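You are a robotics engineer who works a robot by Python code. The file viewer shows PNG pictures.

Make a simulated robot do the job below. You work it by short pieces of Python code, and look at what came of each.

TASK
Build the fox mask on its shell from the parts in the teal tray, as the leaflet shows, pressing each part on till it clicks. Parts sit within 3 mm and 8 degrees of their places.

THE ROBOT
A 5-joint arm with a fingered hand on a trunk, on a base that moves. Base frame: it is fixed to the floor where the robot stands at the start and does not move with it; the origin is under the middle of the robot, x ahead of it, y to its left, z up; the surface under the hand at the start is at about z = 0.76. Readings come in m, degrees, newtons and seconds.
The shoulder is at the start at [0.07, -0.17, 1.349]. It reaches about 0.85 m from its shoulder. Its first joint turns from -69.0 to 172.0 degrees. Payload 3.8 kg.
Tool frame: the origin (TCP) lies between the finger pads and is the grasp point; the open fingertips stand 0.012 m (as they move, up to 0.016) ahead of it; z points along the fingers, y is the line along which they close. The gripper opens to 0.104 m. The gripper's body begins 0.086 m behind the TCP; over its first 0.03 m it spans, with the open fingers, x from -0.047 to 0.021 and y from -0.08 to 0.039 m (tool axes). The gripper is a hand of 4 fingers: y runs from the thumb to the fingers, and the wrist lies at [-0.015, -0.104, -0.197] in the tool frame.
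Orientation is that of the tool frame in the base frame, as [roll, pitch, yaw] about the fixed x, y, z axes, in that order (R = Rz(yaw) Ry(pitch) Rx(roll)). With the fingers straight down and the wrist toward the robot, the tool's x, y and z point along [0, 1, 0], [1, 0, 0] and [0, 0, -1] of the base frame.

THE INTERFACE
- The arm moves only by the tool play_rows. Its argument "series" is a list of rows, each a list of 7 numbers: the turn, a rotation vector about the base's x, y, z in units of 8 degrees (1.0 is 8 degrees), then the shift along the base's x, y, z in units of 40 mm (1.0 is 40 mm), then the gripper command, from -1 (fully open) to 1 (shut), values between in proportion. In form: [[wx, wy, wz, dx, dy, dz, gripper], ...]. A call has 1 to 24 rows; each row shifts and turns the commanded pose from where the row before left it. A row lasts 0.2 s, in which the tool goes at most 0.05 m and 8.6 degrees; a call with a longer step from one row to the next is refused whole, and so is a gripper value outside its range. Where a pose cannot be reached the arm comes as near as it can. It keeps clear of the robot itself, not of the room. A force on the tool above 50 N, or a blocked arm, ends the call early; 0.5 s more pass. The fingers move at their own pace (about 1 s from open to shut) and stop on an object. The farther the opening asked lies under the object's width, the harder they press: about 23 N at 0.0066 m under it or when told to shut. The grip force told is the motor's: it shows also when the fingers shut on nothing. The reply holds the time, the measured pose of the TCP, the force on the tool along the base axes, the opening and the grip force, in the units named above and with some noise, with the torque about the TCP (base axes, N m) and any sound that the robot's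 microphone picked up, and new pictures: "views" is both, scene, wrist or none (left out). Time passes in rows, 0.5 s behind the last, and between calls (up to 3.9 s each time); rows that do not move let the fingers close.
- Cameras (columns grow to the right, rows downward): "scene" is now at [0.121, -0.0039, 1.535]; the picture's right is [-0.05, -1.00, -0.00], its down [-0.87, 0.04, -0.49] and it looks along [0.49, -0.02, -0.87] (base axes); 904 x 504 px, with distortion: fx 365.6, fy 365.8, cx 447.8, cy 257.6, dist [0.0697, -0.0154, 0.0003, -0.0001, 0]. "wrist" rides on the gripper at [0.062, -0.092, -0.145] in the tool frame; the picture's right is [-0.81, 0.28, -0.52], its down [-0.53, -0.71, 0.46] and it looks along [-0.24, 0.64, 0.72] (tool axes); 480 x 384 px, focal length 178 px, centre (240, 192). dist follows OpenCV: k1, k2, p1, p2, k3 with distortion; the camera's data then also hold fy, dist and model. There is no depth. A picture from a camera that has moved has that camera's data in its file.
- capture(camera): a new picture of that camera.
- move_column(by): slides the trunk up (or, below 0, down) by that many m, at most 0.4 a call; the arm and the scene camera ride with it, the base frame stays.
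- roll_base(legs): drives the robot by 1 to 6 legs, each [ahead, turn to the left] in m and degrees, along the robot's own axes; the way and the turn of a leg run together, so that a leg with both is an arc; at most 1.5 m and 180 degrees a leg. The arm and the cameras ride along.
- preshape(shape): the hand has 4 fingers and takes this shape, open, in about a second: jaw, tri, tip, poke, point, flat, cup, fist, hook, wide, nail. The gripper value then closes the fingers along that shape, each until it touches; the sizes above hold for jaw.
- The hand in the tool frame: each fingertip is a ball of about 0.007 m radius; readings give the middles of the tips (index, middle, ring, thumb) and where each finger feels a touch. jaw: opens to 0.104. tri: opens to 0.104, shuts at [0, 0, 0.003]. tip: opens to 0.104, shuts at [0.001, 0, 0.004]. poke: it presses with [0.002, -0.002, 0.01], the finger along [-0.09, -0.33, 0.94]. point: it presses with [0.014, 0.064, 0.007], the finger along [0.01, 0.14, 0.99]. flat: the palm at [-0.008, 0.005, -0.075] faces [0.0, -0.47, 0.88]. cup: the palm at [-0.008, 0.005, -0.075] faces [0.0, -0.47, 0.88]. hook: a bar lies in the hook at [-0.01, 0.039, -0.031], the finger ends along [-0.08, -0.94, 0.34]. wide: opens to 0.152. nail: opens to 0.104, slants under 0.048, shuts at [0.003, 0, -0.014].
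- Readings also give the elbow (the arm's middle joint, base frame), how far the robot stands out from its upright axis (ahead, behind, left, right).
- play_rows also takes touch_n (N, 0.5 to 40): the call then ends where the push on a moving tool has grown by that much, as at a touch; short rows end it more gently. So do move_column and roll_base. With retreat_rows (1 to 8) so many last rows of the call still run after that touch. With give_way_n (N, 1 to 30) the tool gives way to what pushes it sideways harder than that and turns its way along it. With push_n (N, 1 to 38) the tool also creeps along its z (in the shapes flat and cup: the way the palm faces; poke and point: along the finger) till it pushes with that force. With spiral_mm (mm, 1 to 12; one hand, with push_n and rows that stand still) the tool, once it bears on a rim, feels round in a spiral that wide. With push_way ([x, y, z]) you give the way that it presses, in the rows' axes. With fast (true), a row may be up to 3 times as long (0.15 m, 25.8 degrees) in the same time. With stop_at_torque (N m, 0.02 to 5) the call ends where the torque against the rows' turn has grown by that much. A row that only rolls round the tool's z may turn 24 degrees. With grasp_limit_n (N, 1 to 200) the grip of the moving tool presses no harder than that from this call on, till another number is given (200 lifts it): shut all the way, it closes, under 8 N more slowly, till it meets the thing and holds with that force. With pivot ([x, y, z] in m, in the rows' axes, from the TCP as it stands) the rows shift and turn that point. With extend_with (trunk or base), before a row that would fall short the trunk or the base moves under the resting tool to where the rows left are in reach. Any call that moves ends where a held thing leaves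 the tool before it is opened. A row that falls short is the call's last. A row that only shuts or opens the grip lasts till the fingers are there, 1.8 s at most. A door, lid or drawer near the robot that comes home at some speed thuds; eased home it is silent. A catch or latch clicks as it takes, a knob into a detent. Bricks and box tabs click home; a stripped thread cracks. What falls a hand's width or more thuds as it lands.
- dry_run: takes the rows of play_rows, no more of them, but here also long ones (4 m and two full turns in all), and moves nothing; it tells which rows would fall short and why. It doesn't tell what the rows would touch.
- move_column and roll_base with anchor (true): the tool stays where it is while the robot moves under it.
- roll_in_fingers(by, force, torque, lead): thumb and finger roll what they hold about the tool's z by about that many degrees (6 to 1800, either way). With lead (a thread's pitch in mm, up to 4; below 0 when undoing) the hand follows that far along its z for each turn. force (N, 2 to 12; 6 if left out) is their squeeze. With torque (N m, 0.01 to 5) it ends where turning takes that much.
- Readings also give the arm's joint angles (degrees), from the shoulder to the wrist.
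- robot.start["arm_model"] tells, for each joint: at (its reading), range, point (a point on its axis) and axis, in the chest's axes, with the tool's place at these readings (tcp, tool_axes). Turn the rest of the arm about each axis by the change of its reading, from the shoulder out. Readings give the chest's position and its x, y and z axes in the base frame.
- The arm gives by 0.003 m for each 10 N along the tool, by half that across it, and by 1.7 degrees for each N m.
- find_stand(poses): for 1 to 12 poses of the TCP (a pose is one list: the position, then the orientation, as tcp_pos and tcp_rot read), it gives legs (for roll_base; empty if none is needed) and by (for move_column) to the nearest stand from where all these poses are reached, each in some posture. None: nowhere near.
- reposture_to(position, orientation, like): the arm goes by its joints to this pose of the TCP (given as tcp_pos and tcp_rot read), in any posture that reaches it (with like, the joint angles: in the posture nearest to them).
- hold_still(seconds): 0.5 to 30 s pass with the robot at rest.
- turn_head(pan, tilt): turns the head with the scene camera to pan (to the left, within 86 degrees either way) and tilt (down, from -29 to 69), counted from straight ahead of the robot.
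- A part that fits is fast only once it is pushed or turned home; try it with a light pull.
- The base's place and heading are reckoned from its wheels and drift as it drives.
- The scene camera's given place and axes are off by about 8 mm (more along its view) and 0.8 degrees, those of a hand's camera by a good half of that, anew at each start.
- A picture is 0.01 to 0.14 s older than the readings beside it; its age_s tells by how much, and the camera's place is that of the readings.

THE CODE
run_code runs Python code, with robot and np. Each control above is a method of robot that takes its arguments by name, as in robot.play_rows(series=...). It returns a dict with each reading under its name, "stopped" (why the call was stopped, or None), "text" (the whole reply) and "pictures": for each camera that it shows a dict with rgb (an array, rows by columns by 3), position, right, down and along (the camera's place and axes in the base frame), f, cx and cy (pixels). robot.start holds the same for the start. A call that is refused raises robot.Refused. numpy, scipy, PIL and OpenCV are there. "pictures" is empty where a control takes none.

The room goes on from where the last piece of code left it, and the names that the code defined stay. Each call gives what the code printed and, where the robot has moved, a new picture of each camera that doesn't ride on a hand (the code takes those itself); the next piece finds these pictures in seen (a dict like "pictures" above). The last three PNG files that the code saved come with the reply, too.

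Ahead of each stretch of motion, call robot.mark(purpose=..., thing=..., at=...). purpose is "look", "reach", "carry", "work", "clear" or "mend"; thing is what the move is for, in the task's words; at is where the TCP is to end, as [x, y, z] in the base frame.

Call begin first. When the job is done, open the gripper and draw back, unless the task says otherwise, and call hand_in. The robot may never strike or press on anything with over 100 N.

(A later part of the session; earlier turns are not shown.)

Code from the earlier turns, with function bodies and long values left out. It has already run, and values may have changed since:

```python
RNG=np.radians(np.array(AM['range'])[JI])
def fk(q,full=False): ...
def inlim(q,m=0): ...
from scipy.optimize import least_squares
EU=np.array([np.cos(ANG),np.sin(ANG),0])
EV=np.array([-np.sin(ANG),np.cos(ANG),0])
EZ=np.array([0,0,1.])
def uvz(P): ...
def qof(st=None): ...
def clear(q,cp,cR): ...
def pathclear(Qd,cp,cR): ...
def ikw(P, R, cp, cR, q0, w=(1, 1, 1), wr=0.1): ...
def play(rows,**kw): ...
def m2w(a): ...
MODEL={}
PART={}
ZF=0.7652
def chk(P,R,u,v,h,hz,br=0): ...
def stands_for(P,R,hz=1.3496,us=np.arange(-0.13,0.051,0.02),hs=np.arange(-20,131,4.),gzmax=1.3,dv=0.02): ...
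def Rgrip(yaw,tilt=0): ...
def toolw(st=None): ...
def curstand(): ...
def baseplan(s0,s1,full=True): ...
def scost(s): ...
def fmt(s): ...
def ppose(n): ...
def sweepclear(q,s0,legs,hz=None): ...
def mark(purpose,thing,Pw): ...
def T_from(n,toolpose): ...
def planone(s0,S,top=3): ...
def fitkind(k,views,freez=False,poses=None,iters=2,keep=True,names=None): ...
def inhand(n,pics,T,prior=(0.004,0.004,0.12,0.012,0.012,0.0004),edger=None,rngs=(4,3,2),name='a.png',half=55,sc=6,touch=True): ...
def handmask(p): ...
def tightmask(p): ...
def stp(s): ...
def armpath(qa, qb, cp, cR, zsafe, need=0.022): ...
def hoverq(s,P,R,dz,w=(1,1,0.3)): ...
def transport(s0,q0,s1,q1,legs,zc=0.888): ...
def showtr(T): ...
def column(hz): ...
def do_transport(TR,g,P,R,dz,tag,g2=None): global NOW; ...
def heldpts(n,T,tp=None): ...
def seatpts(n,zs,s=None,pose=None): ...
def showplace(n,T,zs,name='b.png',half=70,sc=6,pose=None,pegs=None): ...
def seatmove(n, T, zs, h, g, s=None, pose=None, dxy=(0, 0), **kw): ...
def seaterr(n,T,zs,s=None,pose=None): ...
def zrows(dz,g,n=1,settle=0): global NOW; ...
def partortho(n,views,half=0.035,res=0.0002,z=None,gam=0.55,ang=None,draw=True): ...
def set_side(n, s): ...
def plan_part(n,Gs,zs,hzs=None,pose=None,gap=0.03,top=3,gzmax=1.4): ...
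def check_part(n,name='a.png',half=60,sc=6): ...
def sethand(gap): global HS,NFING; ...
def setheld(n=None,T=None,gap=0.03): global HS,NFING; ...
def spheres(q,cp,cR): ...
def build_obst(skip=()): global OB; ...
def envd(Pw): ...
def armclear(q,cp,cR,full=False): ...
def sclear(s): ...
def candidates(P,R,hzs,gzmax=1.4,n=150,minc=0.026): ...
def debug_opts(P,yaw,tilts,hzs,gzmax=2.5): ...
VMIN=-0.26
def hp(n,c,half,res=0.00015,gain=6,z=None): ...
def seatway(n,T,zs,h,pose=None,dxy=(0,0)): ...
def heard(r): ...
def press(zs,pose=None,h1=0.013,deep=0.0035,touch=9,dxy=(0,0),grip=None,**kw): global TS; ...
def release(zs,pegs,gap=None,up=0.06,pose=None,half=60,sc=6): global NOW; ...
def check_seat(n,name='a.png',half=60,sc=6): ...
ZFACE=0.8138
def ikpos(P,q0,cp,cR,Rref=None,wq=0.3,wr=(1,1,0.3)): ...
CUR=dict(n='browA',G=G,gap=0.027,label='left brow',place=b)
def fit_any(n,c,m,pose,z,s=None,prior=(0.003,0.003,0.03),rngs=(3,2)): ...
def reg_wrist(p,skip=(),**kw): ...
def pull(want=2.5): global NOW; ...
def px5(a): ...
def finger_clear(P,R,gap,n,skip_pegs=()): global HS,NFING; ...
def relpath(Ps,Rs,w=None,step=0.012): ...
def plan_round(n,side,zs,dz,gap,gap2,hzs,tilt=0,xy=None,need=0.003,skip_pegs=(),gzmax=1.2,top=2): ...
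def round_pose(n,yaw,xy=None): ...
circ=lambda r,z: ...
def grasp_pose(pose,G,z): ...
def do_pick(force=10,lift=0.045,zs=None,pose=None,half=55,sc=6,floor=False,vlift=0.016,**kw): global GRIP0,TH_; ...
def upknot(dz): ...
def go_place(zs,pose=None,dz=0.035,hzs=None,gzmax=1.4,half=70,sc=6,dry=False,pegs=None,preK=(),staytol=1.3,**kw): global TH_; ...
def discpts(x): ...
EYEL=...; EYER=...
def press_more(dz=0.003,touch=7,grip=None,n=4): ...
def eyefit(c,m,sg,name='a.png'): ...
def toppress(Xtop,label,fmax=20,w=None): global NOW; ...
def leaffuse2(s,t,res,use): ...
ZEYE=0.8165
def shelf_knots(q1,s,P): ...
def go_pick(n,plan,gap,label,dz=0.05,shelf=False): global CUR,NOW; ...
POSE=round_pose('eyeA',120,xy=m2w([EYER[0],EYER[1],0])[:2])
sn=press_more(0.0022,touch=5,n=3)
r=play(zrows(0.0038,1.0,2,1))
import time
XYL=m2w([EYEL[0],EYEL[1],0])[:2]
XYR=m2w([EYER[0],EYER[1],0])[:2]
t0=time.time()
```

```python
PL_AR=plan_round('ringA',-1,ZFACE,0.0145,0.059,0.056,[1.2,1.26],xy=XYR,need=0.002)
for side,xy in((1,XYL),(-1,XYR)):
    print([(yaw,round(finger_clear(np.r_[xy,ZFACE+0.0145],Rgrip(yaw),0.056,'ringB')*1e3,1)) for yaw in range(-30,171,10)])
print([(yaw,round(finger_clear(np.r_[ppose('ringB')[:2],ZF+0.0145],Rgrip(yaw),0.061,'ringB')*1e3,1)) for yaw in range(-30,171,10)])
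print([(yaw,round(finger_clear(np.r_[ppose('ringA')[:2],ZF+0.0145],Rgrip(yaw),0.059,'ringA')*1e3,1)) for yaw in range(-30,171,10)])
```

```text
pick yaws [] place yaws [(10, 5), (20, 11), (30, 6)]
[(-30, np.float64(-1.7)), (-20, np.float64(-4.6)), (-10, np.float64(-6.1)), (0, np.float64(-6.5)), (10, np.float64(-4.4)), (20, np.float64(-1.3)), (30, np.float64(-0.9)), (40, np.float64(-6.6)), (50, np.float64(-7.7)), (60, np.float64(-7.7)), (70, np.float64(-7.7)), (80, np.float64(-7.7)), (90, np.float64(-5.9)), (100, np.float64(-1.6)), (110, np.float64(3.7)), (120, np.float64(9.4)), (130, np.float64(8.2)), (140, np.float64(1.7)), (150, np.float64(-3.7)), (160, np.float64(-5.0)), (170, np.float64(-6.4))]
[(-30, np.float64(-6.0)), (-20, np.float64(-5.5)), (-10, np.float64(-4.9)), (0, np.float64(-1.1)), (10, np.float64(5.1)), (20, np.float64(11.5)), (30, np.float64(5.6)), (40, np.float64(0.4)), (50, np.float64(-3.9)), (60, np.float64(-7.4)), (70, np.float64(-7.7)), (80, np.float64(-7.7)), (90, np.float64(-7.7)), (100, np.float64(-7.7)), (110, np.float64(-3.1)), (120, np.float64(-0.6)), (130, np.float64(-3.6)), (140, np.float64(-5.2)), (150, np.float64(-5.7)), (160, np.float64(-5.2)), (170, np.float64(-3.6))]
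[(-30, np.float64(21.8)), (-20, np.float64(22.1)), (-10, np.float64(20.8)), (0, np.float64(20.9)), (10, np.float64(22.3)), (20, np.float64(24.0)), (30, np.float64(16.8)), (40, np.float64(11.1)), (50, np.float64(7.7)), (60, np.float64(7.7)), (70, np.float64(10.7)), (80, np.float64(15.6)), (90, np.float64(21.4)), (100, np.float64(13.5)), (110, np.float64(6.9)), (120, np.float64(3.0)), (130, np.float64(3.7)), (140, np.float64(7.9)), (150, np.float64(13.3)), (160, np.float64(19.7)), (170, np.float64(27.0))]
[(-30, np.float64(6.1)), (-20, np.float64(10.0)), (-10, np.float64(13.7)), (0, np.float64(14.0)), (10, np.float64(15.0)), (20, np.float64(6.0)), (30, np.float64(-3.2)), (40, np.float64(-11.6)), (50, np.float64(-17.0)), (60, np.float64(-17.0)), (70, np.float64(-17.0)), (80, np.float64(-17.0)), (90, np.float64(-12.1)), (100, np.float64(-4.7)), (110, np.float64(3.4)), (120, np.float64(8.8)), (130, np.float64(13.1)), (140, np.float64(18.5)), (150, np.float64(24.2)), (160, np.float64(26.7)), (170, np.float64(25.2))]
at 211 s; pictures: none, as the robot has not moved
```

```python
sethand(0.059)
for yaw in(-20,0,10,120,140):
    print('yaw',yaw); debug_opts(np.r_[ppose('ringA')[:2],ZF+0.0145],yaw,(-10,0,10),(1.14,1.2,1.26))
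```

```text
yaw -20
-10 1.14 none
-10 1.2 none
-10 1.26 none
0 1.14 4 u 0.050 v 0.441 h 6 hz 1.14 gz 0.39 gxy 2.90 q [ 36.  47.  51. -94.  85.] {'table': np.float64(0.041), 'parts': np.float64(0.028), 'shelf': np.float64(0.043)}
0 1.2 6 u 0.050 v 0.389 h 9 hz 1.20 gz 0.70 gxy 2.49 q [ 30.  44.  51. -91.  93.] {'table': np.float64(0.041), 'parts': np.float64(0.028), 'shelf': np.float64(0.042)}
0 1.26 11 u 0.050 v 0.251 h 18 hz 1.26 gz 0.82 gxy 1.96 q [ 23.  39.  55. -96. 107.] {'table': np.float64(0.041), 'parts': np.float64(0.028), 'shelf': np.float64(0.037)}
10 1.14 15 u 0.030 v 0.391 h 6 hz 1.14 gz 0.41 gxy 2.24 q [ 30.  45.  64. -95.  96.] {'table': np.float64(0.04), 'parts': np.float64(0.018), 'shelf': np.float64(0.049)}
10 1.2 25 u 0.050 v 0.334 h 9 hz 1.20 gz 0.68 gxy 1.92 q [ 21.  41.  69. -95. 105.] {'table': np.float64(0.04), 'parts': np.float64(0.018), 'shelf': np.float64(0.049)}
10 1.26 31 u 0.050 v 0.241 h 18 hz 1.26 gz 0.88 gxy 1.71 q [ 15.  39.  67. -94. 117.] {'table': np.float64(0.04), 'parts': np.float64(0.018), 'shelf': np.float64(0.049)}
yaw 0
-10 1.14 7 u 0.050 v 0.439 h 6 hz 1.14 gz 0.43 gxy 2.75 q [ 34.  48.  53. -90.  64.] {'table': np.float64(0.041), 'parts': np.float64(0.037), 'shelf': np.float64(0.043)}
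-10 1.2 14 u 0.050 v 0.329 h 12 hz 1.20 gz 0.65 gxy 2.16 q [ 25.  43.  60. -95.  76.] {'table': np.float64(0.041), 'parts': np.float64(0.037), 'shelf': np.float64(0.043)}
-10 1.26 13 u 0.050 v 0.221 h 21 hz 1.26 gz 0.85 gxy 1.91 q [ 20.  40.  58. -95.  88.] {'table': np.float64(0.041), 'parts': np.float64(0.037), 'shelf': np.float64(0.038)}
0 1.14 28 u 0.030 v 0.353 h 6 hz 1.14 gz 0.37 gxy 2.06 q [ 30.  42.  67. -94.  75.] {'table': np.float64(0.041), 'parts': np.float64(0.032), 'shelf': np.float64(0.044)}
0 1.2 41 u 0.010 v 0.224 h 18 hz 1.20 gz 0.62 gxy 1.96 q [ 24.  41.  65. -95.  89.] {'table': np.float64(0.041), 'parts': np.float64(0.032), 'shelf': np.float64(0.044)}
0 1.26 38 u 0.030 v 0.159 h 24 hz 1.26 gz 0.83 gxy 1.73 q [ 17.  39.  65. -93.  99.] {'table': np.float64(0.041), 'parts': np.float64(0.032), 'shelf': np.float64(0.044)}
10 1.14 69 u 0.050 v 0.434 h -6 hz 1.14 gz 0.40 gxy 1.67 q [ 32.  37.  68. -82.  72.] {'table': np.float64(0.04), 'parts': np.float64(0.023), 'shelf': np.float64(0.058)}
10 1.2 80 u 0.050 v 0.422 h -3 hz 1.20 gz 0.62 gxy 1.53 q [ 27.  37.  62. -74.  77.] {'table': np.float64(0.04), 'parts': np.float64(0.023), 'shelf': np.float64(0.058)}
10 1.26 70 u 0.050 v 0.385 h 3 hz 1.26 gz 0.84 gxy 1.39 q [ 20.  38.  59. -69.  86.] {'table': np.float64(0.04), 'parts': np.float64(0.023), 'shelf': np.float64(0.058)}
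yaw 10
-10 1.14 18 u 0.030 v 0.348 h 9 hz 1.14 gz 0.39 gxy 2.23 q [ 30.  44.  64. -95.  62.] {'table': np.float64(0.041), 'parts': np.float64(0.039), 'shelf': np.float64(0.043)}
-10 1.2 32 u 0.050 v 0.297 h 12 hz 1.20 gz 0.66 gxy 1.93 q [ 22.  42.  69. -95.  71.] {'table': np.float64(0.041), 'parts': np.float64(0.039), 'shelf': np.float64(0.043)}
-10 1.26 25 u 0.050 v 0.248 h 18 hz 1.26 gz 0.89 gxy 1.75 q [ 17.  40.  63. -89.  79.] {'table': np.float64(0.041), 'parts': np.float64(0.039), 'shelf': np.float64(0.043)}
0 1.14 52 u 0.050 v 0.411 h -3 hz 1.14 gz 0.37 gxy 1.76 q [ 33.  38.  67. -86.  60.] {'table': np.float64(0.041), 'parts': np.float64(0.033), 'shelf': np.float64(0.047)}
0 1.2 69 u 0.050 v 0.395 h 0 hz 1.20 gz 0.60 gxy 1.63 q [ 27.  38.  63. -79.  65.] {'table': np.float64(0.041), 'parts': np.float64(0.033), 'shelf': np.float64(0.047)}
0 1.26 54 u 0.050 v 0.353 h 6 hz 1.26 gz 0.83 gxy 1.48 q [ 21.  38.  60. -74.  74.] {'table': np.float64(0.041), 'parts': np.float64(0.033), 'shelf': np.float64(0.047)}
10 1.14 80 u 0.030 v 0.474 h -12 hz 1.14 gz 0.31 gxy 1.50 q [ 44.  32.  51. -68.  54.] {'table': np.float64(0.04), 'parts': np.float64(0.025)}
10 1.2 80 u 0.050 v 0.430 h -9 hz 1.20 gz 0.50 gxy 1.34 q [ 32.  32.  60. -68.  63.] {'table': np.float64(0.04), 'parts': np.float64(0.025)}
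10 1.26 80 u 0.050 v 0.437 h -6 hz 1.26 gz 0.68 gxy 1.25 q [ 30.  33.  48. -56.  66.] {'table': np.float64(0.04), 'parts': np.float64(0.025)}
yaw 120
-10 1.14 2 u 0.010 v -0.333 h 24 hz 1.14 gz 0.04 gxy 0.94 q [ 57.   5.  38. -57. -12.] {'table': np.float64(0.041), 'parts': np.float64(0.023), 'shelf': np.float64(0.056)}
-10 1.2 none
-10 1.26 none
0 1.14 none
0 1.2 none
0 1.26 none
10 1.14 none
10 1.2 none
10 1.26 none
yaw 140
-10 1.14 none
-10 1.2 none
-10 1.26 none
0 1.14 none
0 1.2 none
0 1.26 none
10 1.14 none
10 1.2 none
10 1.26 none
at 211 s; pictures: none, as the robot has not moved
```

```python
def stayyaws(P,n,gap,s=None,tilt=0,yaws=range(-30,171,5),tol=1.0,skip_pegs=()):
    s=s or curstand(); out=[]
    for yaw in yaws:
        R=Rgrip(yaw,tilt); q,e=chk(P,R,np.array(s['u']),np.array(s['v']),np.array(s['h']),s['hz'])
        if abs(np.degrees(e))<6 and inlim(q,5):
            q,e,d=ikw(P,R,*stp(s),q,w=(1,1,1))
            if np.linalg.norm(e)<tol*2: out.append((yaw,e.round(1).tolist(),round(float(finger_clear(P,R,gap,n,skip_pegs))*1e3,1),np.degrees(q).round().tolist()))
    return out
s0=curstand()
for dh in(0,-5,5,9):
    s=dict(s0,h=s0['h']+dh); print('heading',s['h'])
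    for a in stayyaws(np.r_[ppose('ringB')[:2],ZF+0.0145],'ringB',0.061,s): print('  pick',a)
    for a in stayyaws(np.r_[XYL,ZFACE+0.0145],'ringB',0.056,s): print('  place',a)
```

```text
heading 51.87281450483313
  pick (100, [0.5, 1.1, 0.5], 13.5, [-9.0, 28.0, 111.0, -76.0, 53.0])
  pick (105, [-0.2, -0.5, -0.3], 9.7, [-11.0, 28.0, 111.0, -73.0, 49.0])
  place (125, [0.8, 0.7, 0.8], 11.5, [53.0, 9.0, 30.0, -47.0, 11.0])
  place (130, [-0.9, -0.8, -0.8], 8.2, [54.0, 9.0, 30.0, -47.0, 7.0])
heading 46.87281450483313
  pick (105, [0.5, 0.8, 0.5], 9.7, [-5.0, 22.0, 109.0, -73.0, 40.0])
  pick (110, [-0.6, -0.9, -0.6], 6.9, [-6.0, 22.0, 109.0, -71.0, 36.0])
heading 56.87281450483313
  pick (95, [0.3, 0.8, 0.2], 17.3, [-14.0, 34.0, 112.0, -79.0, 66.0])
  pick (100, [-0.2, -0.5, -0.2], 13.5, [-15.0, 34.0, 113.0, -75.0, 63.0])
  place (120, [1.1, 1.1, 1.0], 9.4, [47.0, 14.0, 41.0, -53.0, 19.0])
  place (125, [-0.5, -0.5, -0.5], 11.5, [47.0, 14.0, 41.0, -53.0, 15.0])
heading 60.87281450483313
  pick (85, [0.4, 1.1, 0.2], 18.5, [-16.0, 37.0, 113.0, -85.0, 80.0])
  pick (90, [0.1, 0.2, 0.0], 21.4, [-18.0, 38.0, 113.0, -82.0, 77.0])
  pick (95, [-0.2, -0.8, -0.2], 17.3, [-19.0, 39.0, 114.0, -78.0, 75.0])
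  pick (100, [-0.3, -1.9, -0.4], 13.5, [-21.0, 40.0, 114.0, -74.0, 72.0])
  place (120, [-0.1, -0.1, -0.1], 9.4, [43.0, 18.0, 47.0, -57.0, 22.0])
at 211 s; pictures: none, as the robot has not moved
```

```python
def standq(P,R,s=None,w=(1,1,0.5)):
    s=dict(s or curstand()); q,e=chk(P,R,np.array(s['u']),np.array(s['v']),np.array(s['h']),s['hz']); q,e,d=ikw(P,R,*stp(s),q,w=w); s.update(q=q,gz=0,gxy=0); return s,e
n='ringB'; PART[n]['s']=1; WROT=(1,1,0.1)
G=dict(a=0,b=0,phi=103-90-np.degrees(PART[n]['th']),dz=0.0145,tilt=0)
a,e=standq(*grasp_pose(ppose(n),G,ZF)); b,e2=standq(np.r_[XYL,ZFACE+0.0145],Rgrip(127)); print(e,e2)
CUR_SUPPORT=[]
go_pick(n,(0,G,a,b,[],[]),0.061,'left black ring',dz=0.045)
```

```text
[0.0189 0.0415 0.0764] [0.0739 0.0655 0.2694]
carry q [ -8.  30. 118. -85.  54.] sweep 1 knots 6 0 len [52.  0.] legs [] | u 0.013 v 0.032 h 52 hz 1.26 gz 0.00 gxy 0.00 q [-10.  28. 111. -74.  51.]
err mm [-1.3 -1.9 -0.3] deg [ 0.03 -0.26  0.25] dq [-0.4  0.2  0.1  0.4  0.1] rows 10 
residual at the target [0.02 0.05 0.08]
reg 69 x [ 0.97 -0.22  0.05  0.1  -0.11 -0.08] parts 7 leaf 85 pegs 4 res [0.17, 0.04, 0.32]
pose in this picture vs model mm,deg [ 0.05  0.11 -9.18] err 0.16 99
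at 213 s; pictures: scene, a.png
```

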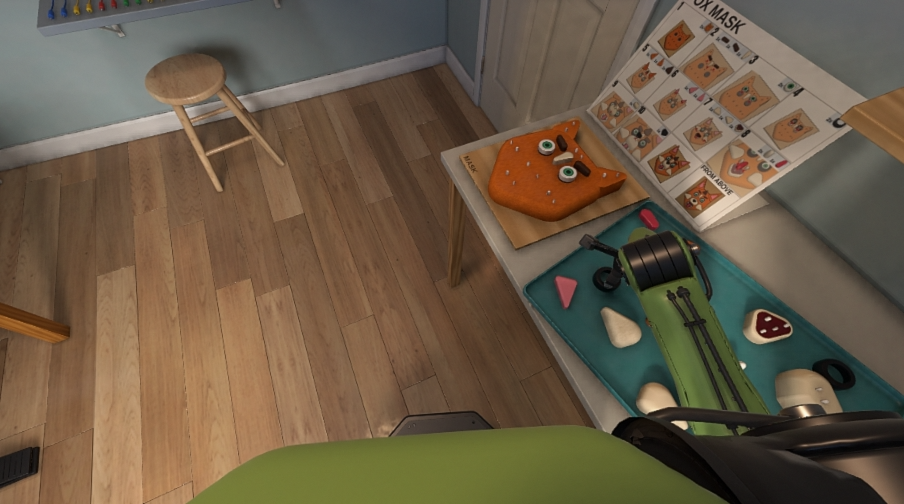

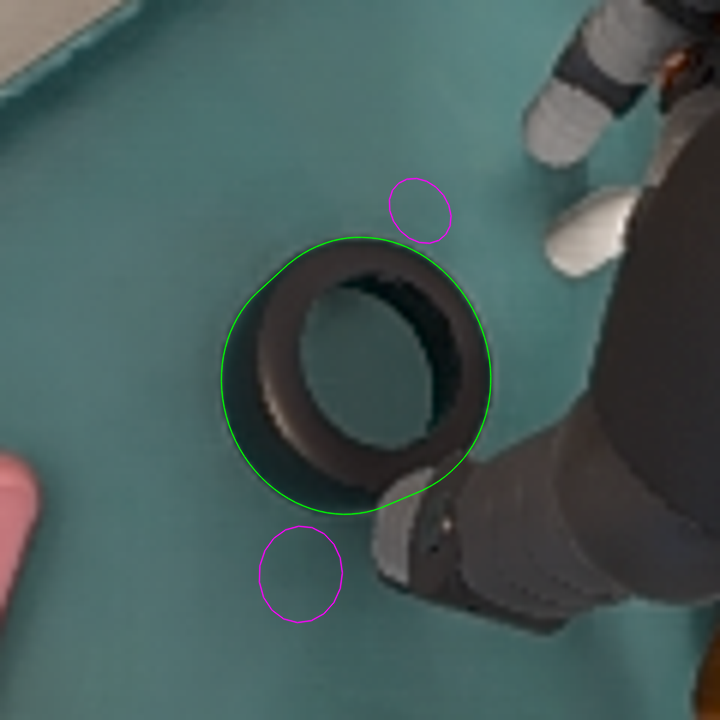

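```python
CUR['G']['dz']=0.014
do_pick(9,lift=0.04,zs=ZFACE,vlift=0.01,half=65,sc=5)
```

```text
move res [0.   0.01 0.37] reading-plan mm [-0.3 -0.4  0.3] F [0.0, 0.2, -0.4] gap 0.0611 0.1 |  {"joints allow a turn about the tool's z of": [0.0, 0.0]}
grip 0.0438 9.0 [0.1, -0.2, -0.3] [[-0.0002, 0.0242, 0.0042], None, None, [-0.0008, -0.0255, 0.003]] 
reg 70 x [ 0.58 -0.73 -0.08 -0.03  0.   -0.45] parts 5 leaf 64 pegs 1 res [0.25, 0.09, 0.2]
tool above floor mm [14.8 14.3 14. ]
move res [-0.33 -0.67 -3.38] reading-plan mm [-0.2  0.1 -0.8] F [0.0, -0.2, 0.3] gap 0.0438 9.2 |  {'touch': [[0.0003, 0.024, 0.0044], None, None, [-0.0007, -0.0247, 0.0028]], "joints allow a turn about the tool's z of": [0.0, 0.0]}
reg 71 x [-0.07  1.4   0.01 -0.01  0.11  0.75] parts 5 leaf 82 pegs 4 res [0.17, 0.03, 0.27]
inhand d [ 0.06 -1.31  0.95  0.26 -0.35  0.13] sd [0.13 0.24 5.41 0.54 0.6  0.33] n [97, 97] res [0.1, 0.11] touch [0. 0.]
part in tool mm [ 0.8 -0.4 14.3]
at 219 s; pictures: scene, a.png
```

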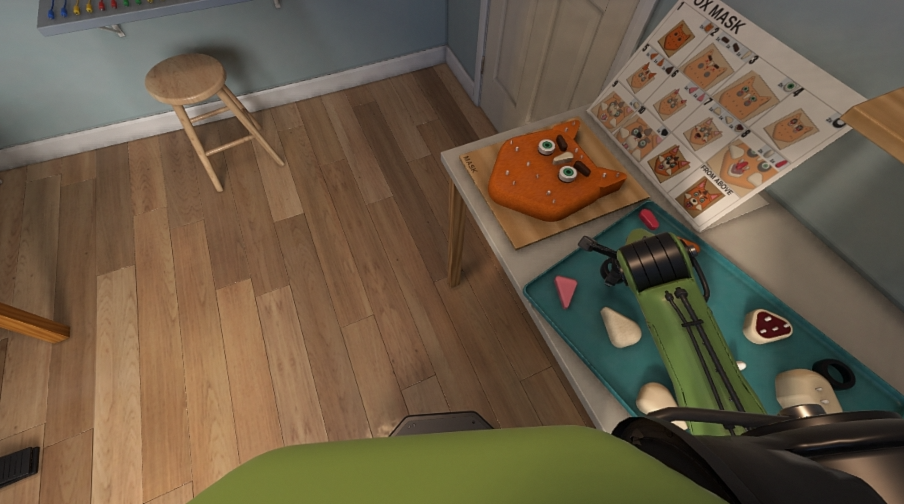

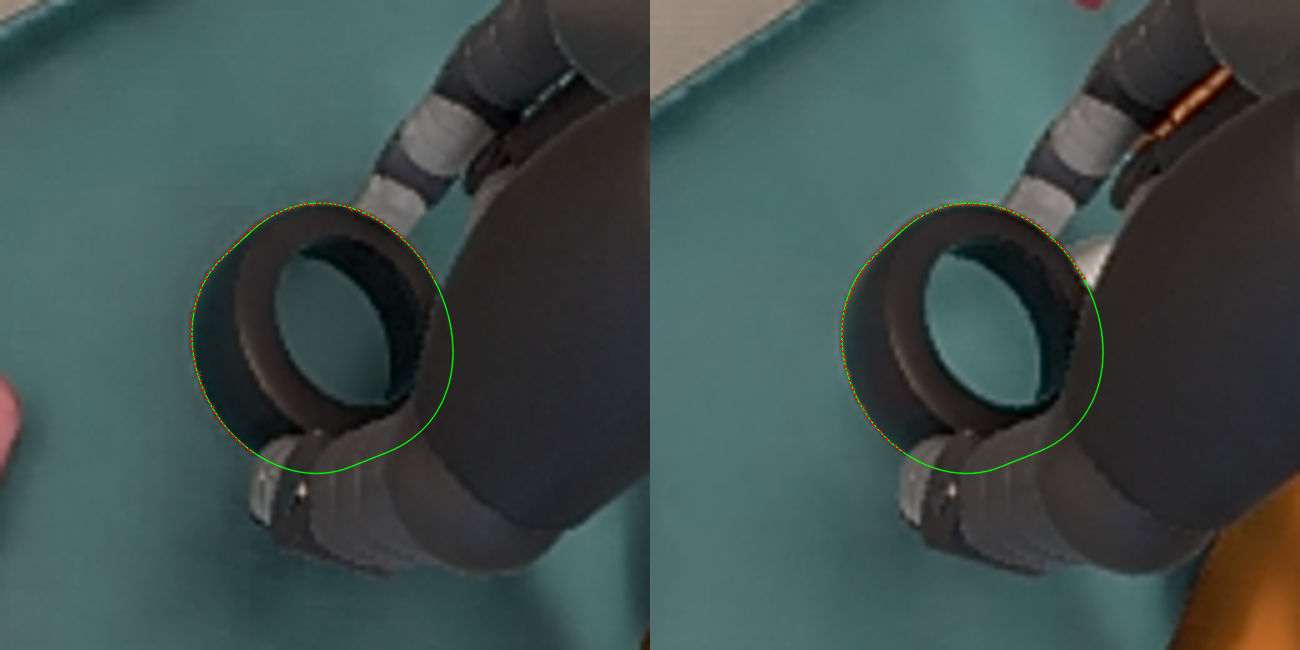

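```python
POSE=round_pose('ringB',127,xy=XYL)
TR=go_place(ZFACE,pose=POSE,dz=0.04,hzs=[round(curstand()['hz'],3)],dry=True)
assert not TR['legs']
go_place(ZFACE,pose=POSE,dz=0.04,hzs=[round(curstand()['hz'],3)],half=70,sc=6)
```

```text
carry q [ 52.   9.  42. -58.  10.] sweep 1 knots 6 0 len [84.  0.] legs [] | u 0.015 v 0.033 h 52 hz 1.26 gz 0.00 gxy 0.00 q [ 54.   9.  30. -48.   9.]
carry q [ 52.   9.  42. -58.  10.] sweep 1 knots 6 0 len [84.  0.] legs [] | u 0.015 v 0.033 h 52 hz 1.26 gz 0.00 gxy 0.00 q [ 54.   9.  30. -48.   9.]
err mm [ 1.8 -0.2  0. ] deg [-0.09 -0.03 -0.09] dq [ 0.5  0.1 -1.2  0.3 -0.1] rows 13 
residual at the target [-0.03 -0.02 -0.09]
reg 72 x [-2.25 -1.19  0.11 -0.    0.02  0.28] parts 0 leaf 14 pegs 8 res [0.06, 0.11]
inhand d [ 0.33  0.07  0.19  0.14 -0.28 -0.08] sd [0.11 0.22 2.21 0.56 0.6  0.33] n [97] res [0.14] touch [1.1 0. ]
seat error mm (up,left,z) [-0.14 -1.09 40.57] deg (about up,left,z) [-0.3 -0.4 -0.7]
at 222 s; pictures: scene, a.png, b.png
```

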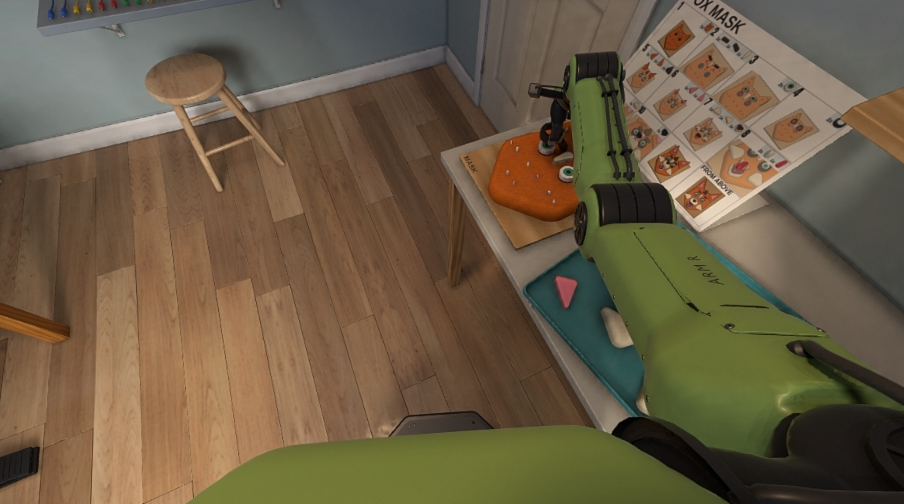

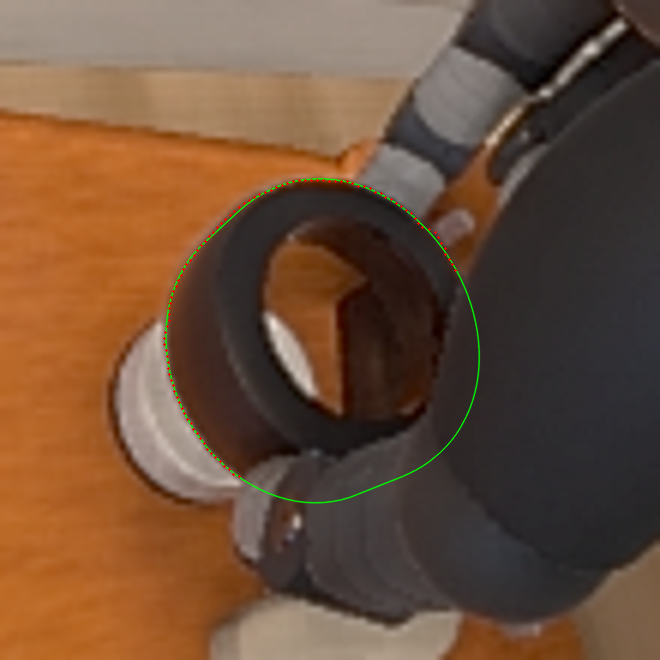

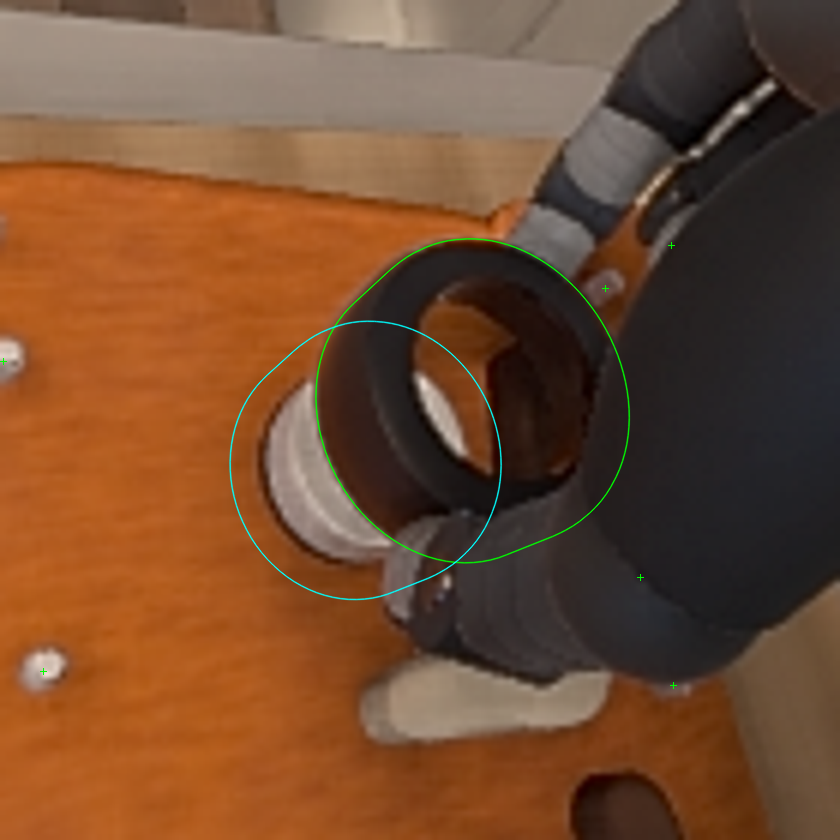

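```python
sn=press(ZFACE,pose=POSE,h1=0.021,name='b.png',half=65,sc=6); print(sn)
```

```text
move res [-0.   -0.   -0.36] reading-plan mm [-1.  -1.2  2.6] F [0.5, 0.0, 3.5] gap 0.0441 9.5 |  {'touch': [[0.0007, 0.0244, 0.004], None, None, [-0.0021, -0.0251, 0.0028]], "joints allow a turn about the tool's z of": [0.0, 0.0], 'heard': 'snap'}
reg 73 x [-0.66  1.95 -0.04 -0.02  0.05  0.59] parts 0 leaf 5 pegs 7 res [0.32, 0.15]
inhand d [-0.4   0.17  0.14  0.89 -0.68  0.18] sd [0.12 0.25 2.7  0.9  0.99 0.42] n [99] res [0.1] touch [0.1 0.4]
seat error mm (up,left,z) [ 0.09  0.32 -0.37] deg (about up,left,z) [ 0.5 -1.2 -0.4]
True
at 225 s; pictures: scene, b.png
```

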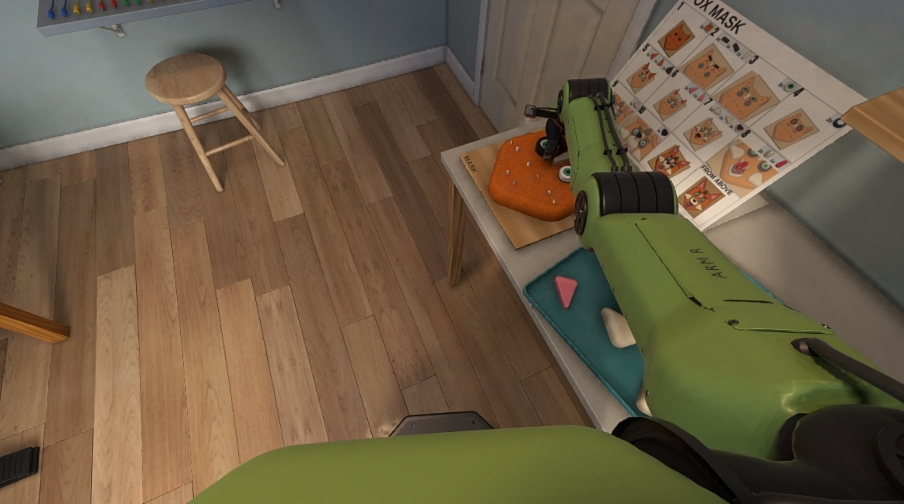

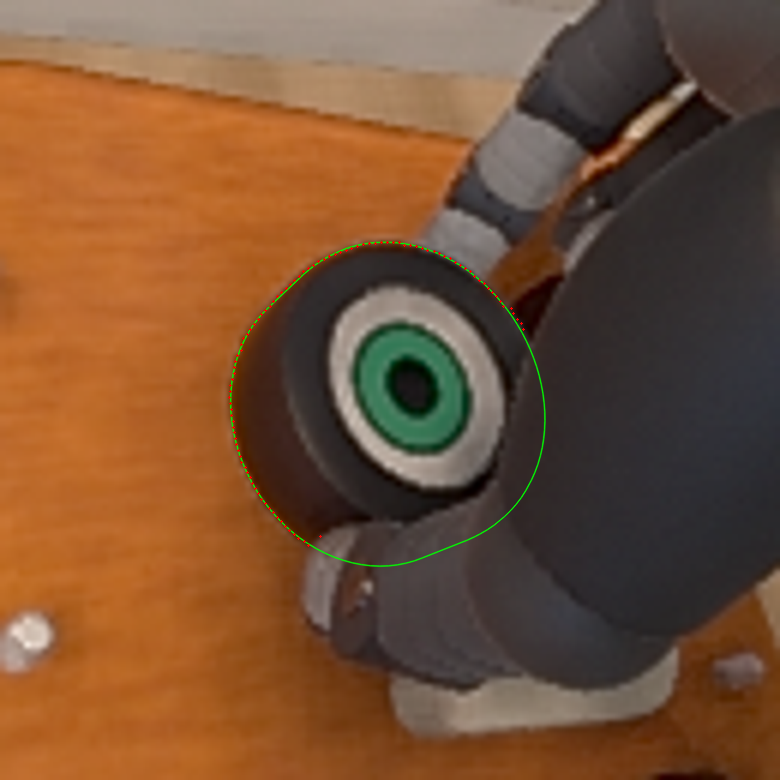

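```python
ok=pull(); print(ok)
if ok: release(ZFACE,set(),gap=0.057,pose=POSE)
```

```text
pull 4.3 mm F [1.34, 2.46, -1.55]  
True
open 0.0571 [-0.4, 0.0, -0.4] None 
move res [-0.08 -0.08 -0.84] reading-plan mm [-1.3  2.6 -0.4] F [1.0, -1.3, -1.0] gap 0.0571 0.0 |  {"joints allow a turn about the tool's z of": [0.0, 0.0]}
reg 74 x [ 1.1  -1.09 -0.04 -0.02 -0.03  0.57] parts 0 leaf 18 pegs 8 res [0.05, 0.12]
ringB seated off by (up,left) mm [-0.39  0.2 ] deg -0.1 edges 98
at 229 s; pictures: scene, a.png
```

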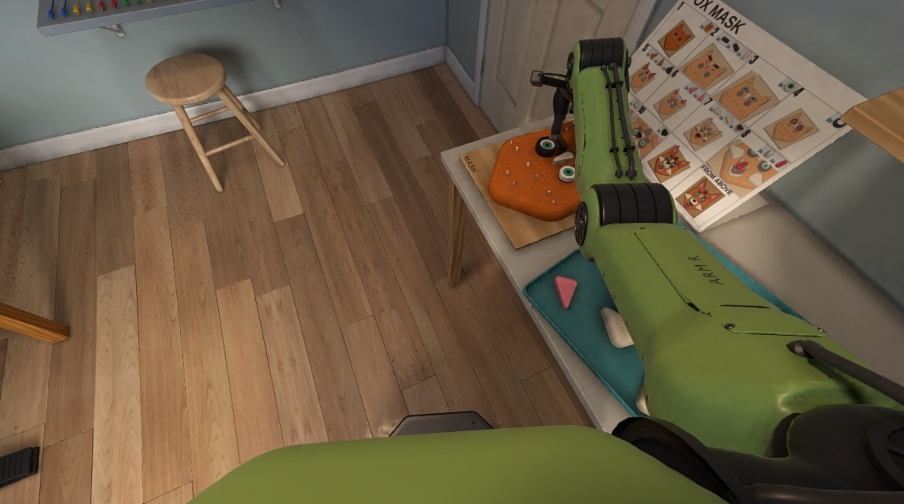

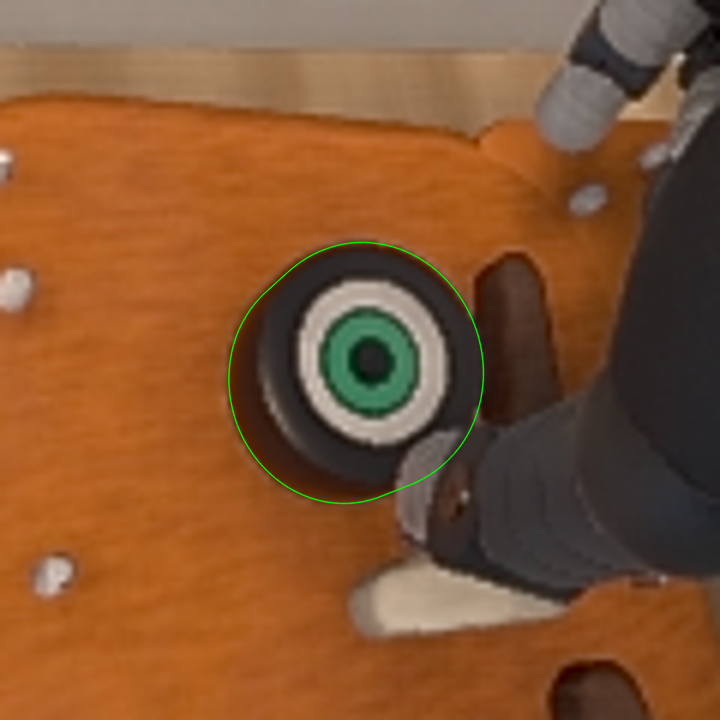

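```python
build_obst(skip=['ringA']); sethand(0.059); Pa=np.r_[ppose('ringA')[:2],ZF+0.014]; s0=curstand(); OPT={}
print(MODEL['muzzle'])
for yaw in(0,10,15):
  for t in(0,6,10,14):
    R=Rgrip(yaw,t); S=[s for s in stands_for(Pa,R,1.26,us=np.arange(-0.09,0.051,0.02),hs=np.arange(-20,131,3.),gzmax=1.2,dv=0.025) if s['v']>VMIN]
    if not S: print(yaw,t,'none'); continue
    OPT[yaw,t]=S; c=[baseplan(s0,s,False)[0]+scost(s) for s in S]; s=S[int(np.argmin(c))]
    print(yaw,t,len(S),fmt(s),'fc %.1f'%(finger_clear(Pa,R,0.059,'ringA')*1e3)); build_obst(skip=['ringA'])
    print('     ',[{k:round(v*1e3) for k,v in clear(hoverq(s,Pa,R,dz)[0],*stp(s)).items() if k in('shelf','parts')} for dz in(0.0001,0.02,0.035,0.05)],round(armclear(s['q'],*stp(s),True)['parts']-0.018,4))
build_obst()
```

```text
{'c': array([[-0.0011,  0.0185,  0.0272],
       [-0.0011, -0.0185,  0.0272],
       [ 0.0138,  0.    ,  0.0184]]), 'h': np.float64(0.05161815483582151), 'rt': np.float64(0.020747825426558005), 'rz': np.float64(0.028973094844772153), 'rb': 0.0005}
0 0 30 u -0.010 v 0.001 h 40 hz 1.26 gz 0.96 gxy 2.32 q [ 26.  40.  47. -91. 106.] fc 13.8
      [{'parts': 14, 'shelf': 44}, {'parts': 25, 'shelf': 26}, {'parts': 33, 'shelf': 12}, {'parts': 34, 'shelf': -2}] 0.0141
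0 6 44 u -0.010 v -0.011 h 40 hz 1.26 gz 0.90 gxy 1.97 q [ 22.  40.  54. -91. 112.] fc 8.2
      [{'parts': 8, 'shelf': 51}, {'parts': 22, 'shelf': 34}, {'parts': 31, 'shelf': 20}, {'parts': 34, 'shelf': 7}] 0.0085
0 10 58 u -0.010 v -0.014 h 40 hz 1.26 gz 0.91 gxy 1.83 q [ 19.  40.  59. -90. 116.] fc 4.5
      [{'parts': 5, 'shelf': 59}, {'parts': 19, 'shelf': 42}, {'parts': 29, 'shelf': 29}, {'parts': 34, 'shelf': 17}] 0.0048
0 14 67 u -0.010 v -0.013 h 40 hz 1.26 gz 0.96 gxy 1.74 q [ 15.  40.  63. -89. 120.] fc 1.0
      [{'parts': 1, 'shelf': 68}, {'parts': 15, 'shelf': 52}, {'parts': 27, 'shelf': 40}, {'parts': 34, 'shelf': 28}] 0.0013
10 0 44 u -0.010 v -0.014 h 40 hz 1.26 gz 0.90 gxy 1.99 q [ 23.  40.  53. -89. 100.] fc 15.0
      [{'parts': 15, 'shelf': 48}, {'parts': 19, 'shelf': 30}, {'parts': 25, 'shelf': 16}, {'parts': 28, 'shelf': 3}] 0.015
10 6 63 u 0.010 v 0.029 h 34 hz 1.26 gz 0.88 gxy 1.64 q [ 14.  39.  68. -89. 104.] fc 10.1
      [{'parts': 10, 'shelf': 57}, {'parts': 16, 'shelf': 40}, {'parts': 23, 'shelf': 28}, {'parts': 28, 'shelf': 16}] 0.0104
10 10 78 u 0.010 v 0.026 h 34 hz 1.26 gz 0.92 gxy 1.59 q [ 12.  39.  72. -88. 108.] fc 7.2
      [{'parts': 7, 'shelf': 65}, {'parts': 13, 'shelf': 49}, {'parts': 22, 'shelf': 38}, {'parts': 28, 'shelf': 26}] 0.0074
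10 14 91 u 0.010 v 0.026 h 34 hz 1.26 gz 0.99 gxy 1.54 q [  8.  40.  75. -85. 112.] fc 4.7
      [{'parts': 5, 'shelf': 75}, {'parts': 11, 'shelf': 60}, {'parts': 20, 'shelf': 48}, {'parts': 27, 'shelf': 38}] 0.005
15 0 54 u 0.010 v 0.032 h 34 hz 1.26 gz 0.85 gxy 1.68 q [ 17.  39.  65. -90.  95.] fc 10.5
      [{'parts': 11, 'shelf': 50}, {'parts': 15, 'shelf': 33}, {'parts': 21, 'shelf': 20}, {'parts': 25, 'shelf': 7}] 0.0105
15 6 75 u -0.010 v -0.005 h 37 hz 1.26 gz 0.89 gxy 1.66 q [ 17.  39.  63. -85. 100.] fc 6.5
      [{'parts': 6, 'shelf': 60}, {'parts': 12, 'shelf': 43}, {'parts': 20, 'shelf': 31}, {'parts': 25, 'shelf': 20}] 0.0065
15 10 88 u -0.010 v -0.010 h 37 hz 1.26 gz 0.92 gxy 1.58 q [ 14.  40.  67. -83. 104.] fc 3.8
      [{'parts': 4, 'shelf': 68}, {'parts': 9, 'shelf': 52}, {'parts': 19, 'shelf': 41}, {'parts': 24, 'shelf': 30}] 0.0039
15 14 102 u -0.010 v -0.012 h 37 hz 1.26 gz 0.97 gxy 1.51 q [ 11.  40.  70. -81. 108.] fc 1.3
      [{'parts': 1, 'shelf': 78}, {'parts': 7, 'shelf': 63}, {'parts': 17, 'shelf': 52}, {'parts': 24, 'shelf': 42}] 0.0013
at 229 s; pictures: none, as the robot has not moved
```

```python
def optpath(qa,qb,cp,cR,need=None,nk=4,K0=None,ns=26,wz=0.6):
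    need=dict(dict(table=0.022,shell=0.022,parts=0.016,shelf=0.022,leaf=0.025,wall=0.03),**(need or {})); keys=list(need); nd=np.array([need[k] for k in keys])
    ca,cb=[np.array([clear(q,cp,cR)[k] for k in keys]) for q in(qa,qb)]; t=np.linspace(0,1,ns)
    req=np.minimum(nd,np.minimum(ca-0.001+0.05*t[:,None],cb-0.001+0.05*(1-t[:,None])))
    tk=np.linspace(0,1,nk+2); K0=np.array([qa+(qb-qa)*a for a in tk[1:-1]]) if K0 is None else np.array(K0)
    from scipy.interpolate import PchipInterpolator as PI
    def path(x): return PI(tk,np.vstack([qa,x.reshape(-1,5),qb]))(t)
    def f(x):
        Q=path(x); c=np.array([[d[k] for k in keys] for d in(clear(q,cp,cR) for q in Q)]); K=np.vstack([qa,x.reshape(-1,5),qb])
        return np.r_[(np.maximum(req+0.002-c,0)*120).ravel(),(np.diff(K,axis=0)*[1,1,1,.6,.6]).ravel(),np.diff(K,2,axis=0).ravel()*wz]
    lo=np.tile(RNG[:,0]+.06,nk); hi=np.tile(RNG[:,1]-.06,nk)
    x=least_squares(f,np.clip(K0.ravel(),lo+1e-3,hi-1e-3),bounds=(lo,hi),max_nfev=25,diff_step=None).x; Q=path(x)
    return list(Q[1:]),pathclear(Q,cp,cR)
def showpath(Q,cp,cR):
    for q in Q[::max(1,len(Q)//8)]+[Q[-1]]:
        p,R=fk(q); P=cR@p+cp; print('   ',np.round(uvz(P),3),'lean %.0f'%np.degrees(np.arccos(-(cR@R)[2,2])),{k:round(v*1e3) for k,v in clear(q,cp,cR).items() if v<0.05})
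n='ringA'; PART[n]['s']=-1; TILT=8; s0=curstand(); WROT=(1,1,0.1); sethand(0.059); build_obst()
for h in(40,37,34,31):
    print(h,stayyaws(Pa,n,0.059,dict(s0,h=h),tilt=TILT,yaws=range(-10,30,3),tol=0.5))
CUR_SUPPORT=['eyeA']; Pb=np.r_[XYR,ZFACE+0.014]
for yaw in(12,16,20,24,28):
    R=Rgrip(yaw,TILT); fc=finger_clear(Pb,R,0.056,n); sethand(0.056); S=candidates(Pb,R,[1.26],1.3)
    if S:
        c,b,l=planone(dict(s0,h=34),S,1)[0]; print(yaw,'fc %.1f'%(fc*1e3),round(c,2),fmt(b),np.round(l,2).tolist())
CUR_SUPPORT=[]
```

```text
40 []
37 []
34 [(2, [0.7, 0.0, 0.1], 6.7, [15.0, 38.0, 67.0, -92.0, 111.0]), (5, [0.2, 0.0, 0.0], 7.3, [14.0, 39.0, 68.0, -91.0, 109.0]), (8, [-0.2, -0.0, -0.0], 7.9, [13.0, 39.0, 70.0, -90.0, 107.0]), (11, [-0.7, -0.1, -0.1], 8.8, [12.0, 39.0, 71.0, -88.0, 106.0])]
31 [(20, [0.5, 0.1, 0.1], 0.5, [11.0, 38.0, 74.0, -83.0, 97.0]), (23, [-0.2, -0.0, -0.0], -2.3, [10.0, 38.0, 75.0, -82.0, 95.0]), (26, [-0.9, -0.2, -0.2], -5.0, [9.0, 39.0, 76.0, -80.0, 93.0])]
12 fc 6.7 1.51 u -0.130 v 0.190 h 67 hz 1.26 gz 0.66 gxy 2.41 q [  29.   42.   52. -101.  120.] [[0.0, 79.68], [0.21, 0.0], [0.0, -46.68]]
16 fc 9.1 1.36 u -0.090 v 0.104 h 76 hz 1.26 gz 0.81 gxy 2.95 q [ 32.  43.  44. -99. 122.] [[-0.29, 33.01], [0.34, 8.99]]
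20 fc 11.1 1.02 u -0.030 v 0.043 h 82 hz 1.26 gz 0.74 gxy 2.82 q [  32.   42.   45. -101.  124.] [[-0.1, 24.01], [0.1, 23.99]]
24 fc 8.7 0.88 u -0.010 v 0.014 h 85 hz 1.26 gz 0.78 gxy 2.91 q [ 32.  43.  44. -99. 123.] [[-0.04, 9.01], [0.02, 41.99]]
28 fc 6.3 0.75 u 0.010 v 0.008 h 85 hz 1.26 gz 0.67 gxy 2.46 q [  29.   42.   51. -102.  122.] [[-0.03, 51.0]]
at 229 s; pictures: none, as the robot has not moved
```

```python
print(np.degrees(RNG).round())
CUR_SUPPORT=['eyeA']
for h in(80,82,83,84,86):
    print(h,stayyaws(Pb,n,0.056,dict(s0,h=h),tilt=TILT,yaws=range(10,36,2),tol=0.5))
CUR_SUPPORT=[]; sethand(0.059); build_obst()
G=dict(a=0,b=0,phi=8-90-np.degrees(PART[n]['th']),dz=0.014,tilt=TILT); P,R=grasp_pose(ppose(n),G,ZF)
a,e=standq(P,R,dict(s0,h=33.7)); print(e); q1=hoverq(a,P,R,0.04)[0]; legs=[[0,33.7-s0['h']]]
print('sweep with the arm as it is',sweepclear(qof(),s0,legs))
t0=time.time(); K,cl=optpath(qof(),q1,*stp(a)); print(cl,time.time()-t0); showpath(K,*stp(a))
```

```text
[[ -66.  170.]
 [ -23.  147.]
 [   2.  144.]
 [-115.  115.]
 [-172.  172.]]
80 []
82 [(18, [0.9, 0.3, 0.1], 10.3, [31.0, 39.0, 51.0, -107.0, 128.0]), (20, [0.7, 0.3, 0.1], 11.1, [30.0, 39.0, 53.0, -106.0, 127.0]), (22, [0.6, 0.2, 0.1], 9.9, [29.0, 40.0, 54.0, -106.0, 126.0]), (24, [0.4, 0.2, 0.0], 8.7, [28.0, 40.0, 56.0, -106.0, 124.0]), (26, [0.2, 0.1, 0.0], 7.5, [27.0, 40.0, 57.0, -106.0, 123.0]), (28, [-0.0, -0.0, -0.0], 6.3, [26.0, 40.0, 59.0, -105.0, 122.0]), (30, [-0.2, -0.1, -0.0], 5.1, [25.0, 40.0, 60.0, -105.0, 121.0]), (32, [-0.4, -0.3, -0.1], 3.9, [24.0, 40.0, 62.0, -104.0, 119.0]), (34, [-0.6, -0.4, -0.1], 2.9, [23.0, 41.0, 63.0, -104.0, 118.0])]
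83 [(10, [0.6, 0.1, 0.1], 5.5, [36.0, 40.0, 43.0, -107.0, 134.0]), (12, [0.4, 0.1, 0.0], 6.7, [34.0, 40.0, 45.0, -107.0, 133.0]), (14, [0.2, 0.1, 0.0], 7.9, [33.0, 40.0, 47.0, -107.0, 131.0]), (16, [0.0, 0.0, 0.0], 9.1, [32.0, 40.0, 49.0, -107.0, 130.0]), (18, [-0.2, -0.1, -0.0], 10.3, [31.0, 40.0, 50.0, -107.0, 129.0]), (20, [-0.3, -0.1, -0.0], 11.1, [30.0, 40.0, 52.0, -107.0, 127.0]), (22, [-0.5, -0.2, -0.1], 9.9, [28.0, 40.0, 54.0, -106.0, 126.0]), (24, [-0.7, -0.3, -0.1], 8.7, [27.0, 41.0, 55.0, -106.0, 125.0])]
84 [(10, [-0.4, -0.1, -0.1], 5.5, [35.0, 40.0, 42.0, -107.0, 134.0]), (12, [-0.7, -0.1, -0.1], 6.7, [34.0, 41.0, 44.0, -107.0, 133.0]), (14, [-0.9, -0.2, -0.1], 7.9, [33.0, 41.0, 46.0, -107.0, 132.0])]
86 []
[-0.0186 -0.0015 -0.0124]
sweep with the arm as it is {'table': 0.096, 'shell': 0.053, 'parts': 0.046, 'shelf': 0.041, 'leaf': 0.06, 'wall': 0.215}
{'table': 0.024, 'shell': 0.071, 'parts': 0.018, 'shelf': 0.024, 'leaf': 0.027, 'wall': 0.17} 11.786020040512085
    [0.684 0.429 0.88 ] lean 3 {'shelf': 35}
    [0.682 0.387 0.857] lean 8 {'shelf': 27, 'leaf': 40}
    [0.68  0.347 0.84 ] lean 11 {'table': 42, 'parts': 39, 'shelf': 32, 'leaf': 31}
    [0.68  0.308 0.827] lean 14 {'table': 28, 'parts': 23, 'shelf': 39, 'leaf': 29}
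    [0.697 0.258 0.822] lean 14 {'table': 24, 'parts': 22, 'shelf': 38}
    [0.717 0.199 0.821] lean 14 {'table': 25, 'shelf': 33}
    [0.736 0.133 0.826] lean 13 {'table': 32, 'parts': 27, 'shelf': 25}
    [0.737 0.071 0.823] lean 11 {'table': 30, 'parts': 18, 'shelf': 24}
    [0.723 0.011 0.819] lean 8 {'table': 27, 'parts': 24, 'shelf': 28}
    [0.723 0.011 0.819] lean 8 {'table': 27, 'parts': 24, 'shelf': 28}
at 229 s; pictures: none, as the robot has not moved
```

```python
cp,cR=stp(a); q1=hoverq(a,P,R,0.045)[0]; P1=cR@fk(q1)[0]+cp
print(shelf_knots(q1,a,P)[0])
for back,dv,up in((0.1,0.05,0.05),(0.1,0.1,0.05),(0.1,-0.05,0.045)):
    qc=ikpos(P1-EU*back+EV*dv+EZ*up,q1,cp,cR); K,cl=optpath(qc,q1,cp,cR,nk=2,ns=14); print(back,dv,up,cl); showpath([qc]+K[::2]+[K[-1]],cp,cR)
    print(armpath(qof(),qc,cp,cR,0.875)[1:])
```

```text
0.015
0.1 0.05 0.05 {'table': 0.032, 'shell': 0.337, 'parts': 0.02, 'shelf': 0.024, 'leaf': 0.204, 'wall': 0.198}
    [0.623 0.062 0.874] lean 10 {'parts': 39}
    [0.632 0.059 0.87 ] lean 10 {'parts': 35}
    [0.651 0.053 0.862] lean 10 {'parts': 27}
    [0.668 0.046 0.854] lean 9 {'parts': 21}
    [0.684 0.039 0.847] lean 9 {'parts': 24, 'shelf': 50}
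    [0.698 0.03  0.839] lean 9 {'table': 47, 'parts': 20, 'shelf': 43}
    [0.711 0.021 0.832] lean 8 {'table': 39, 'parts': 22, 'shelf': 31}
    [0.723 0.011 0.824] lean 8 {'table': 32, 'parts': 26, 'shelf': 24}
    [0.723 0.011 0.824] lean 8 {'table': 32, 'parts': 26, 'shelf': 24}
    [0.723 0.011 0.824] lean 8 {'table': 32, 'parts': 26, 'shelf': 24}
(np.float64(0.008731757564380188), np.float64(1.7266413348873806))
0.1 0.1 0.05 {'table': 0.032, 'shell': 0.314, 'parts': 0.022, 'shelf': 0.024, 'leaf': 0.198, 'wall': 0.198}
    [0.623 0.111 0.874] lean 10 {}
    [0.632 0.106 0.869] lean 10 {'parts': 43}
    [0.649 0.094 0.861] lean 9 {'parts': 31}
    [0.666 0.08  0.852] lean 9 {'parts': 23, 'shelf': 47}
    [0.682 0.065 0.845] lean 8 {'parts': 22, 'shelf': 47}
    [0.697 0.048 0.837] lean 8 {'table': 46, 'parts': 29, 'shelf': 40}
    [0.71  0.031 0.83 ] lean 8 {'table': 39, 'parts': 28, 'shelf': 30}
    [0.723 0.011 0.824] lean 8 {'table': 32, 'parts': 26, 'shelf': 24}
    [0.723 0.011 0.824] lean 8 {'table': 32, 'parts': 26, 'shelf': 24}
    [0.723 0.011 0.824] lean 8 {'table': 32, 'parts': 26, 'shelf': 24}
(np.float64(0.0014563612942290957), np.float64(1.5588694269467918))
0.1 -0.05 0.045 {'table': 0.032, 'shell': 0.362, 'parts': 0.018, 'shelf': 0.024, 'leaf': 0.204, 'wall': 0.198}
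    [ 0.623 -0.038  0.868] lean 16 {'parts': 24}
    [ 0.635 -0.035  0.868] lean 16 {'parts': 23}
    [ 0.658 -0.028  0.865] lean 16 {'parts': 22}
    [ 0.678 -0.022  0.863] lean 15 {'parts': 20}
    [ 0.696 -0.015  0.859] lean 14 {'parts': 18, 'shelf': 46}
    [ 0.71  -0.008  0.852] lean 13 {'parts': 19, 'shelf': 38}
    [0.719 0.001 0.84 ] lean 11 {'table': 47, 'parts': 23, 'shelf': 27}
    [0.723 0.011 0.824] lean 8 {'table': 32, 'parts': 26, 'shelf': 24}
    [0.723 0.011 0.824] lean 8 {'table': 32, 'parts': 26, 'shelf': 24}
    [0.723 0.011 0.824] lean 8 {'table': 32, 'parts': 26, 'shelf': 24}
(np.float64(0.00040090539389357055), np.float64(1.9840254255441103))
at 229 s; pictures: none, as the robot has not moved
```

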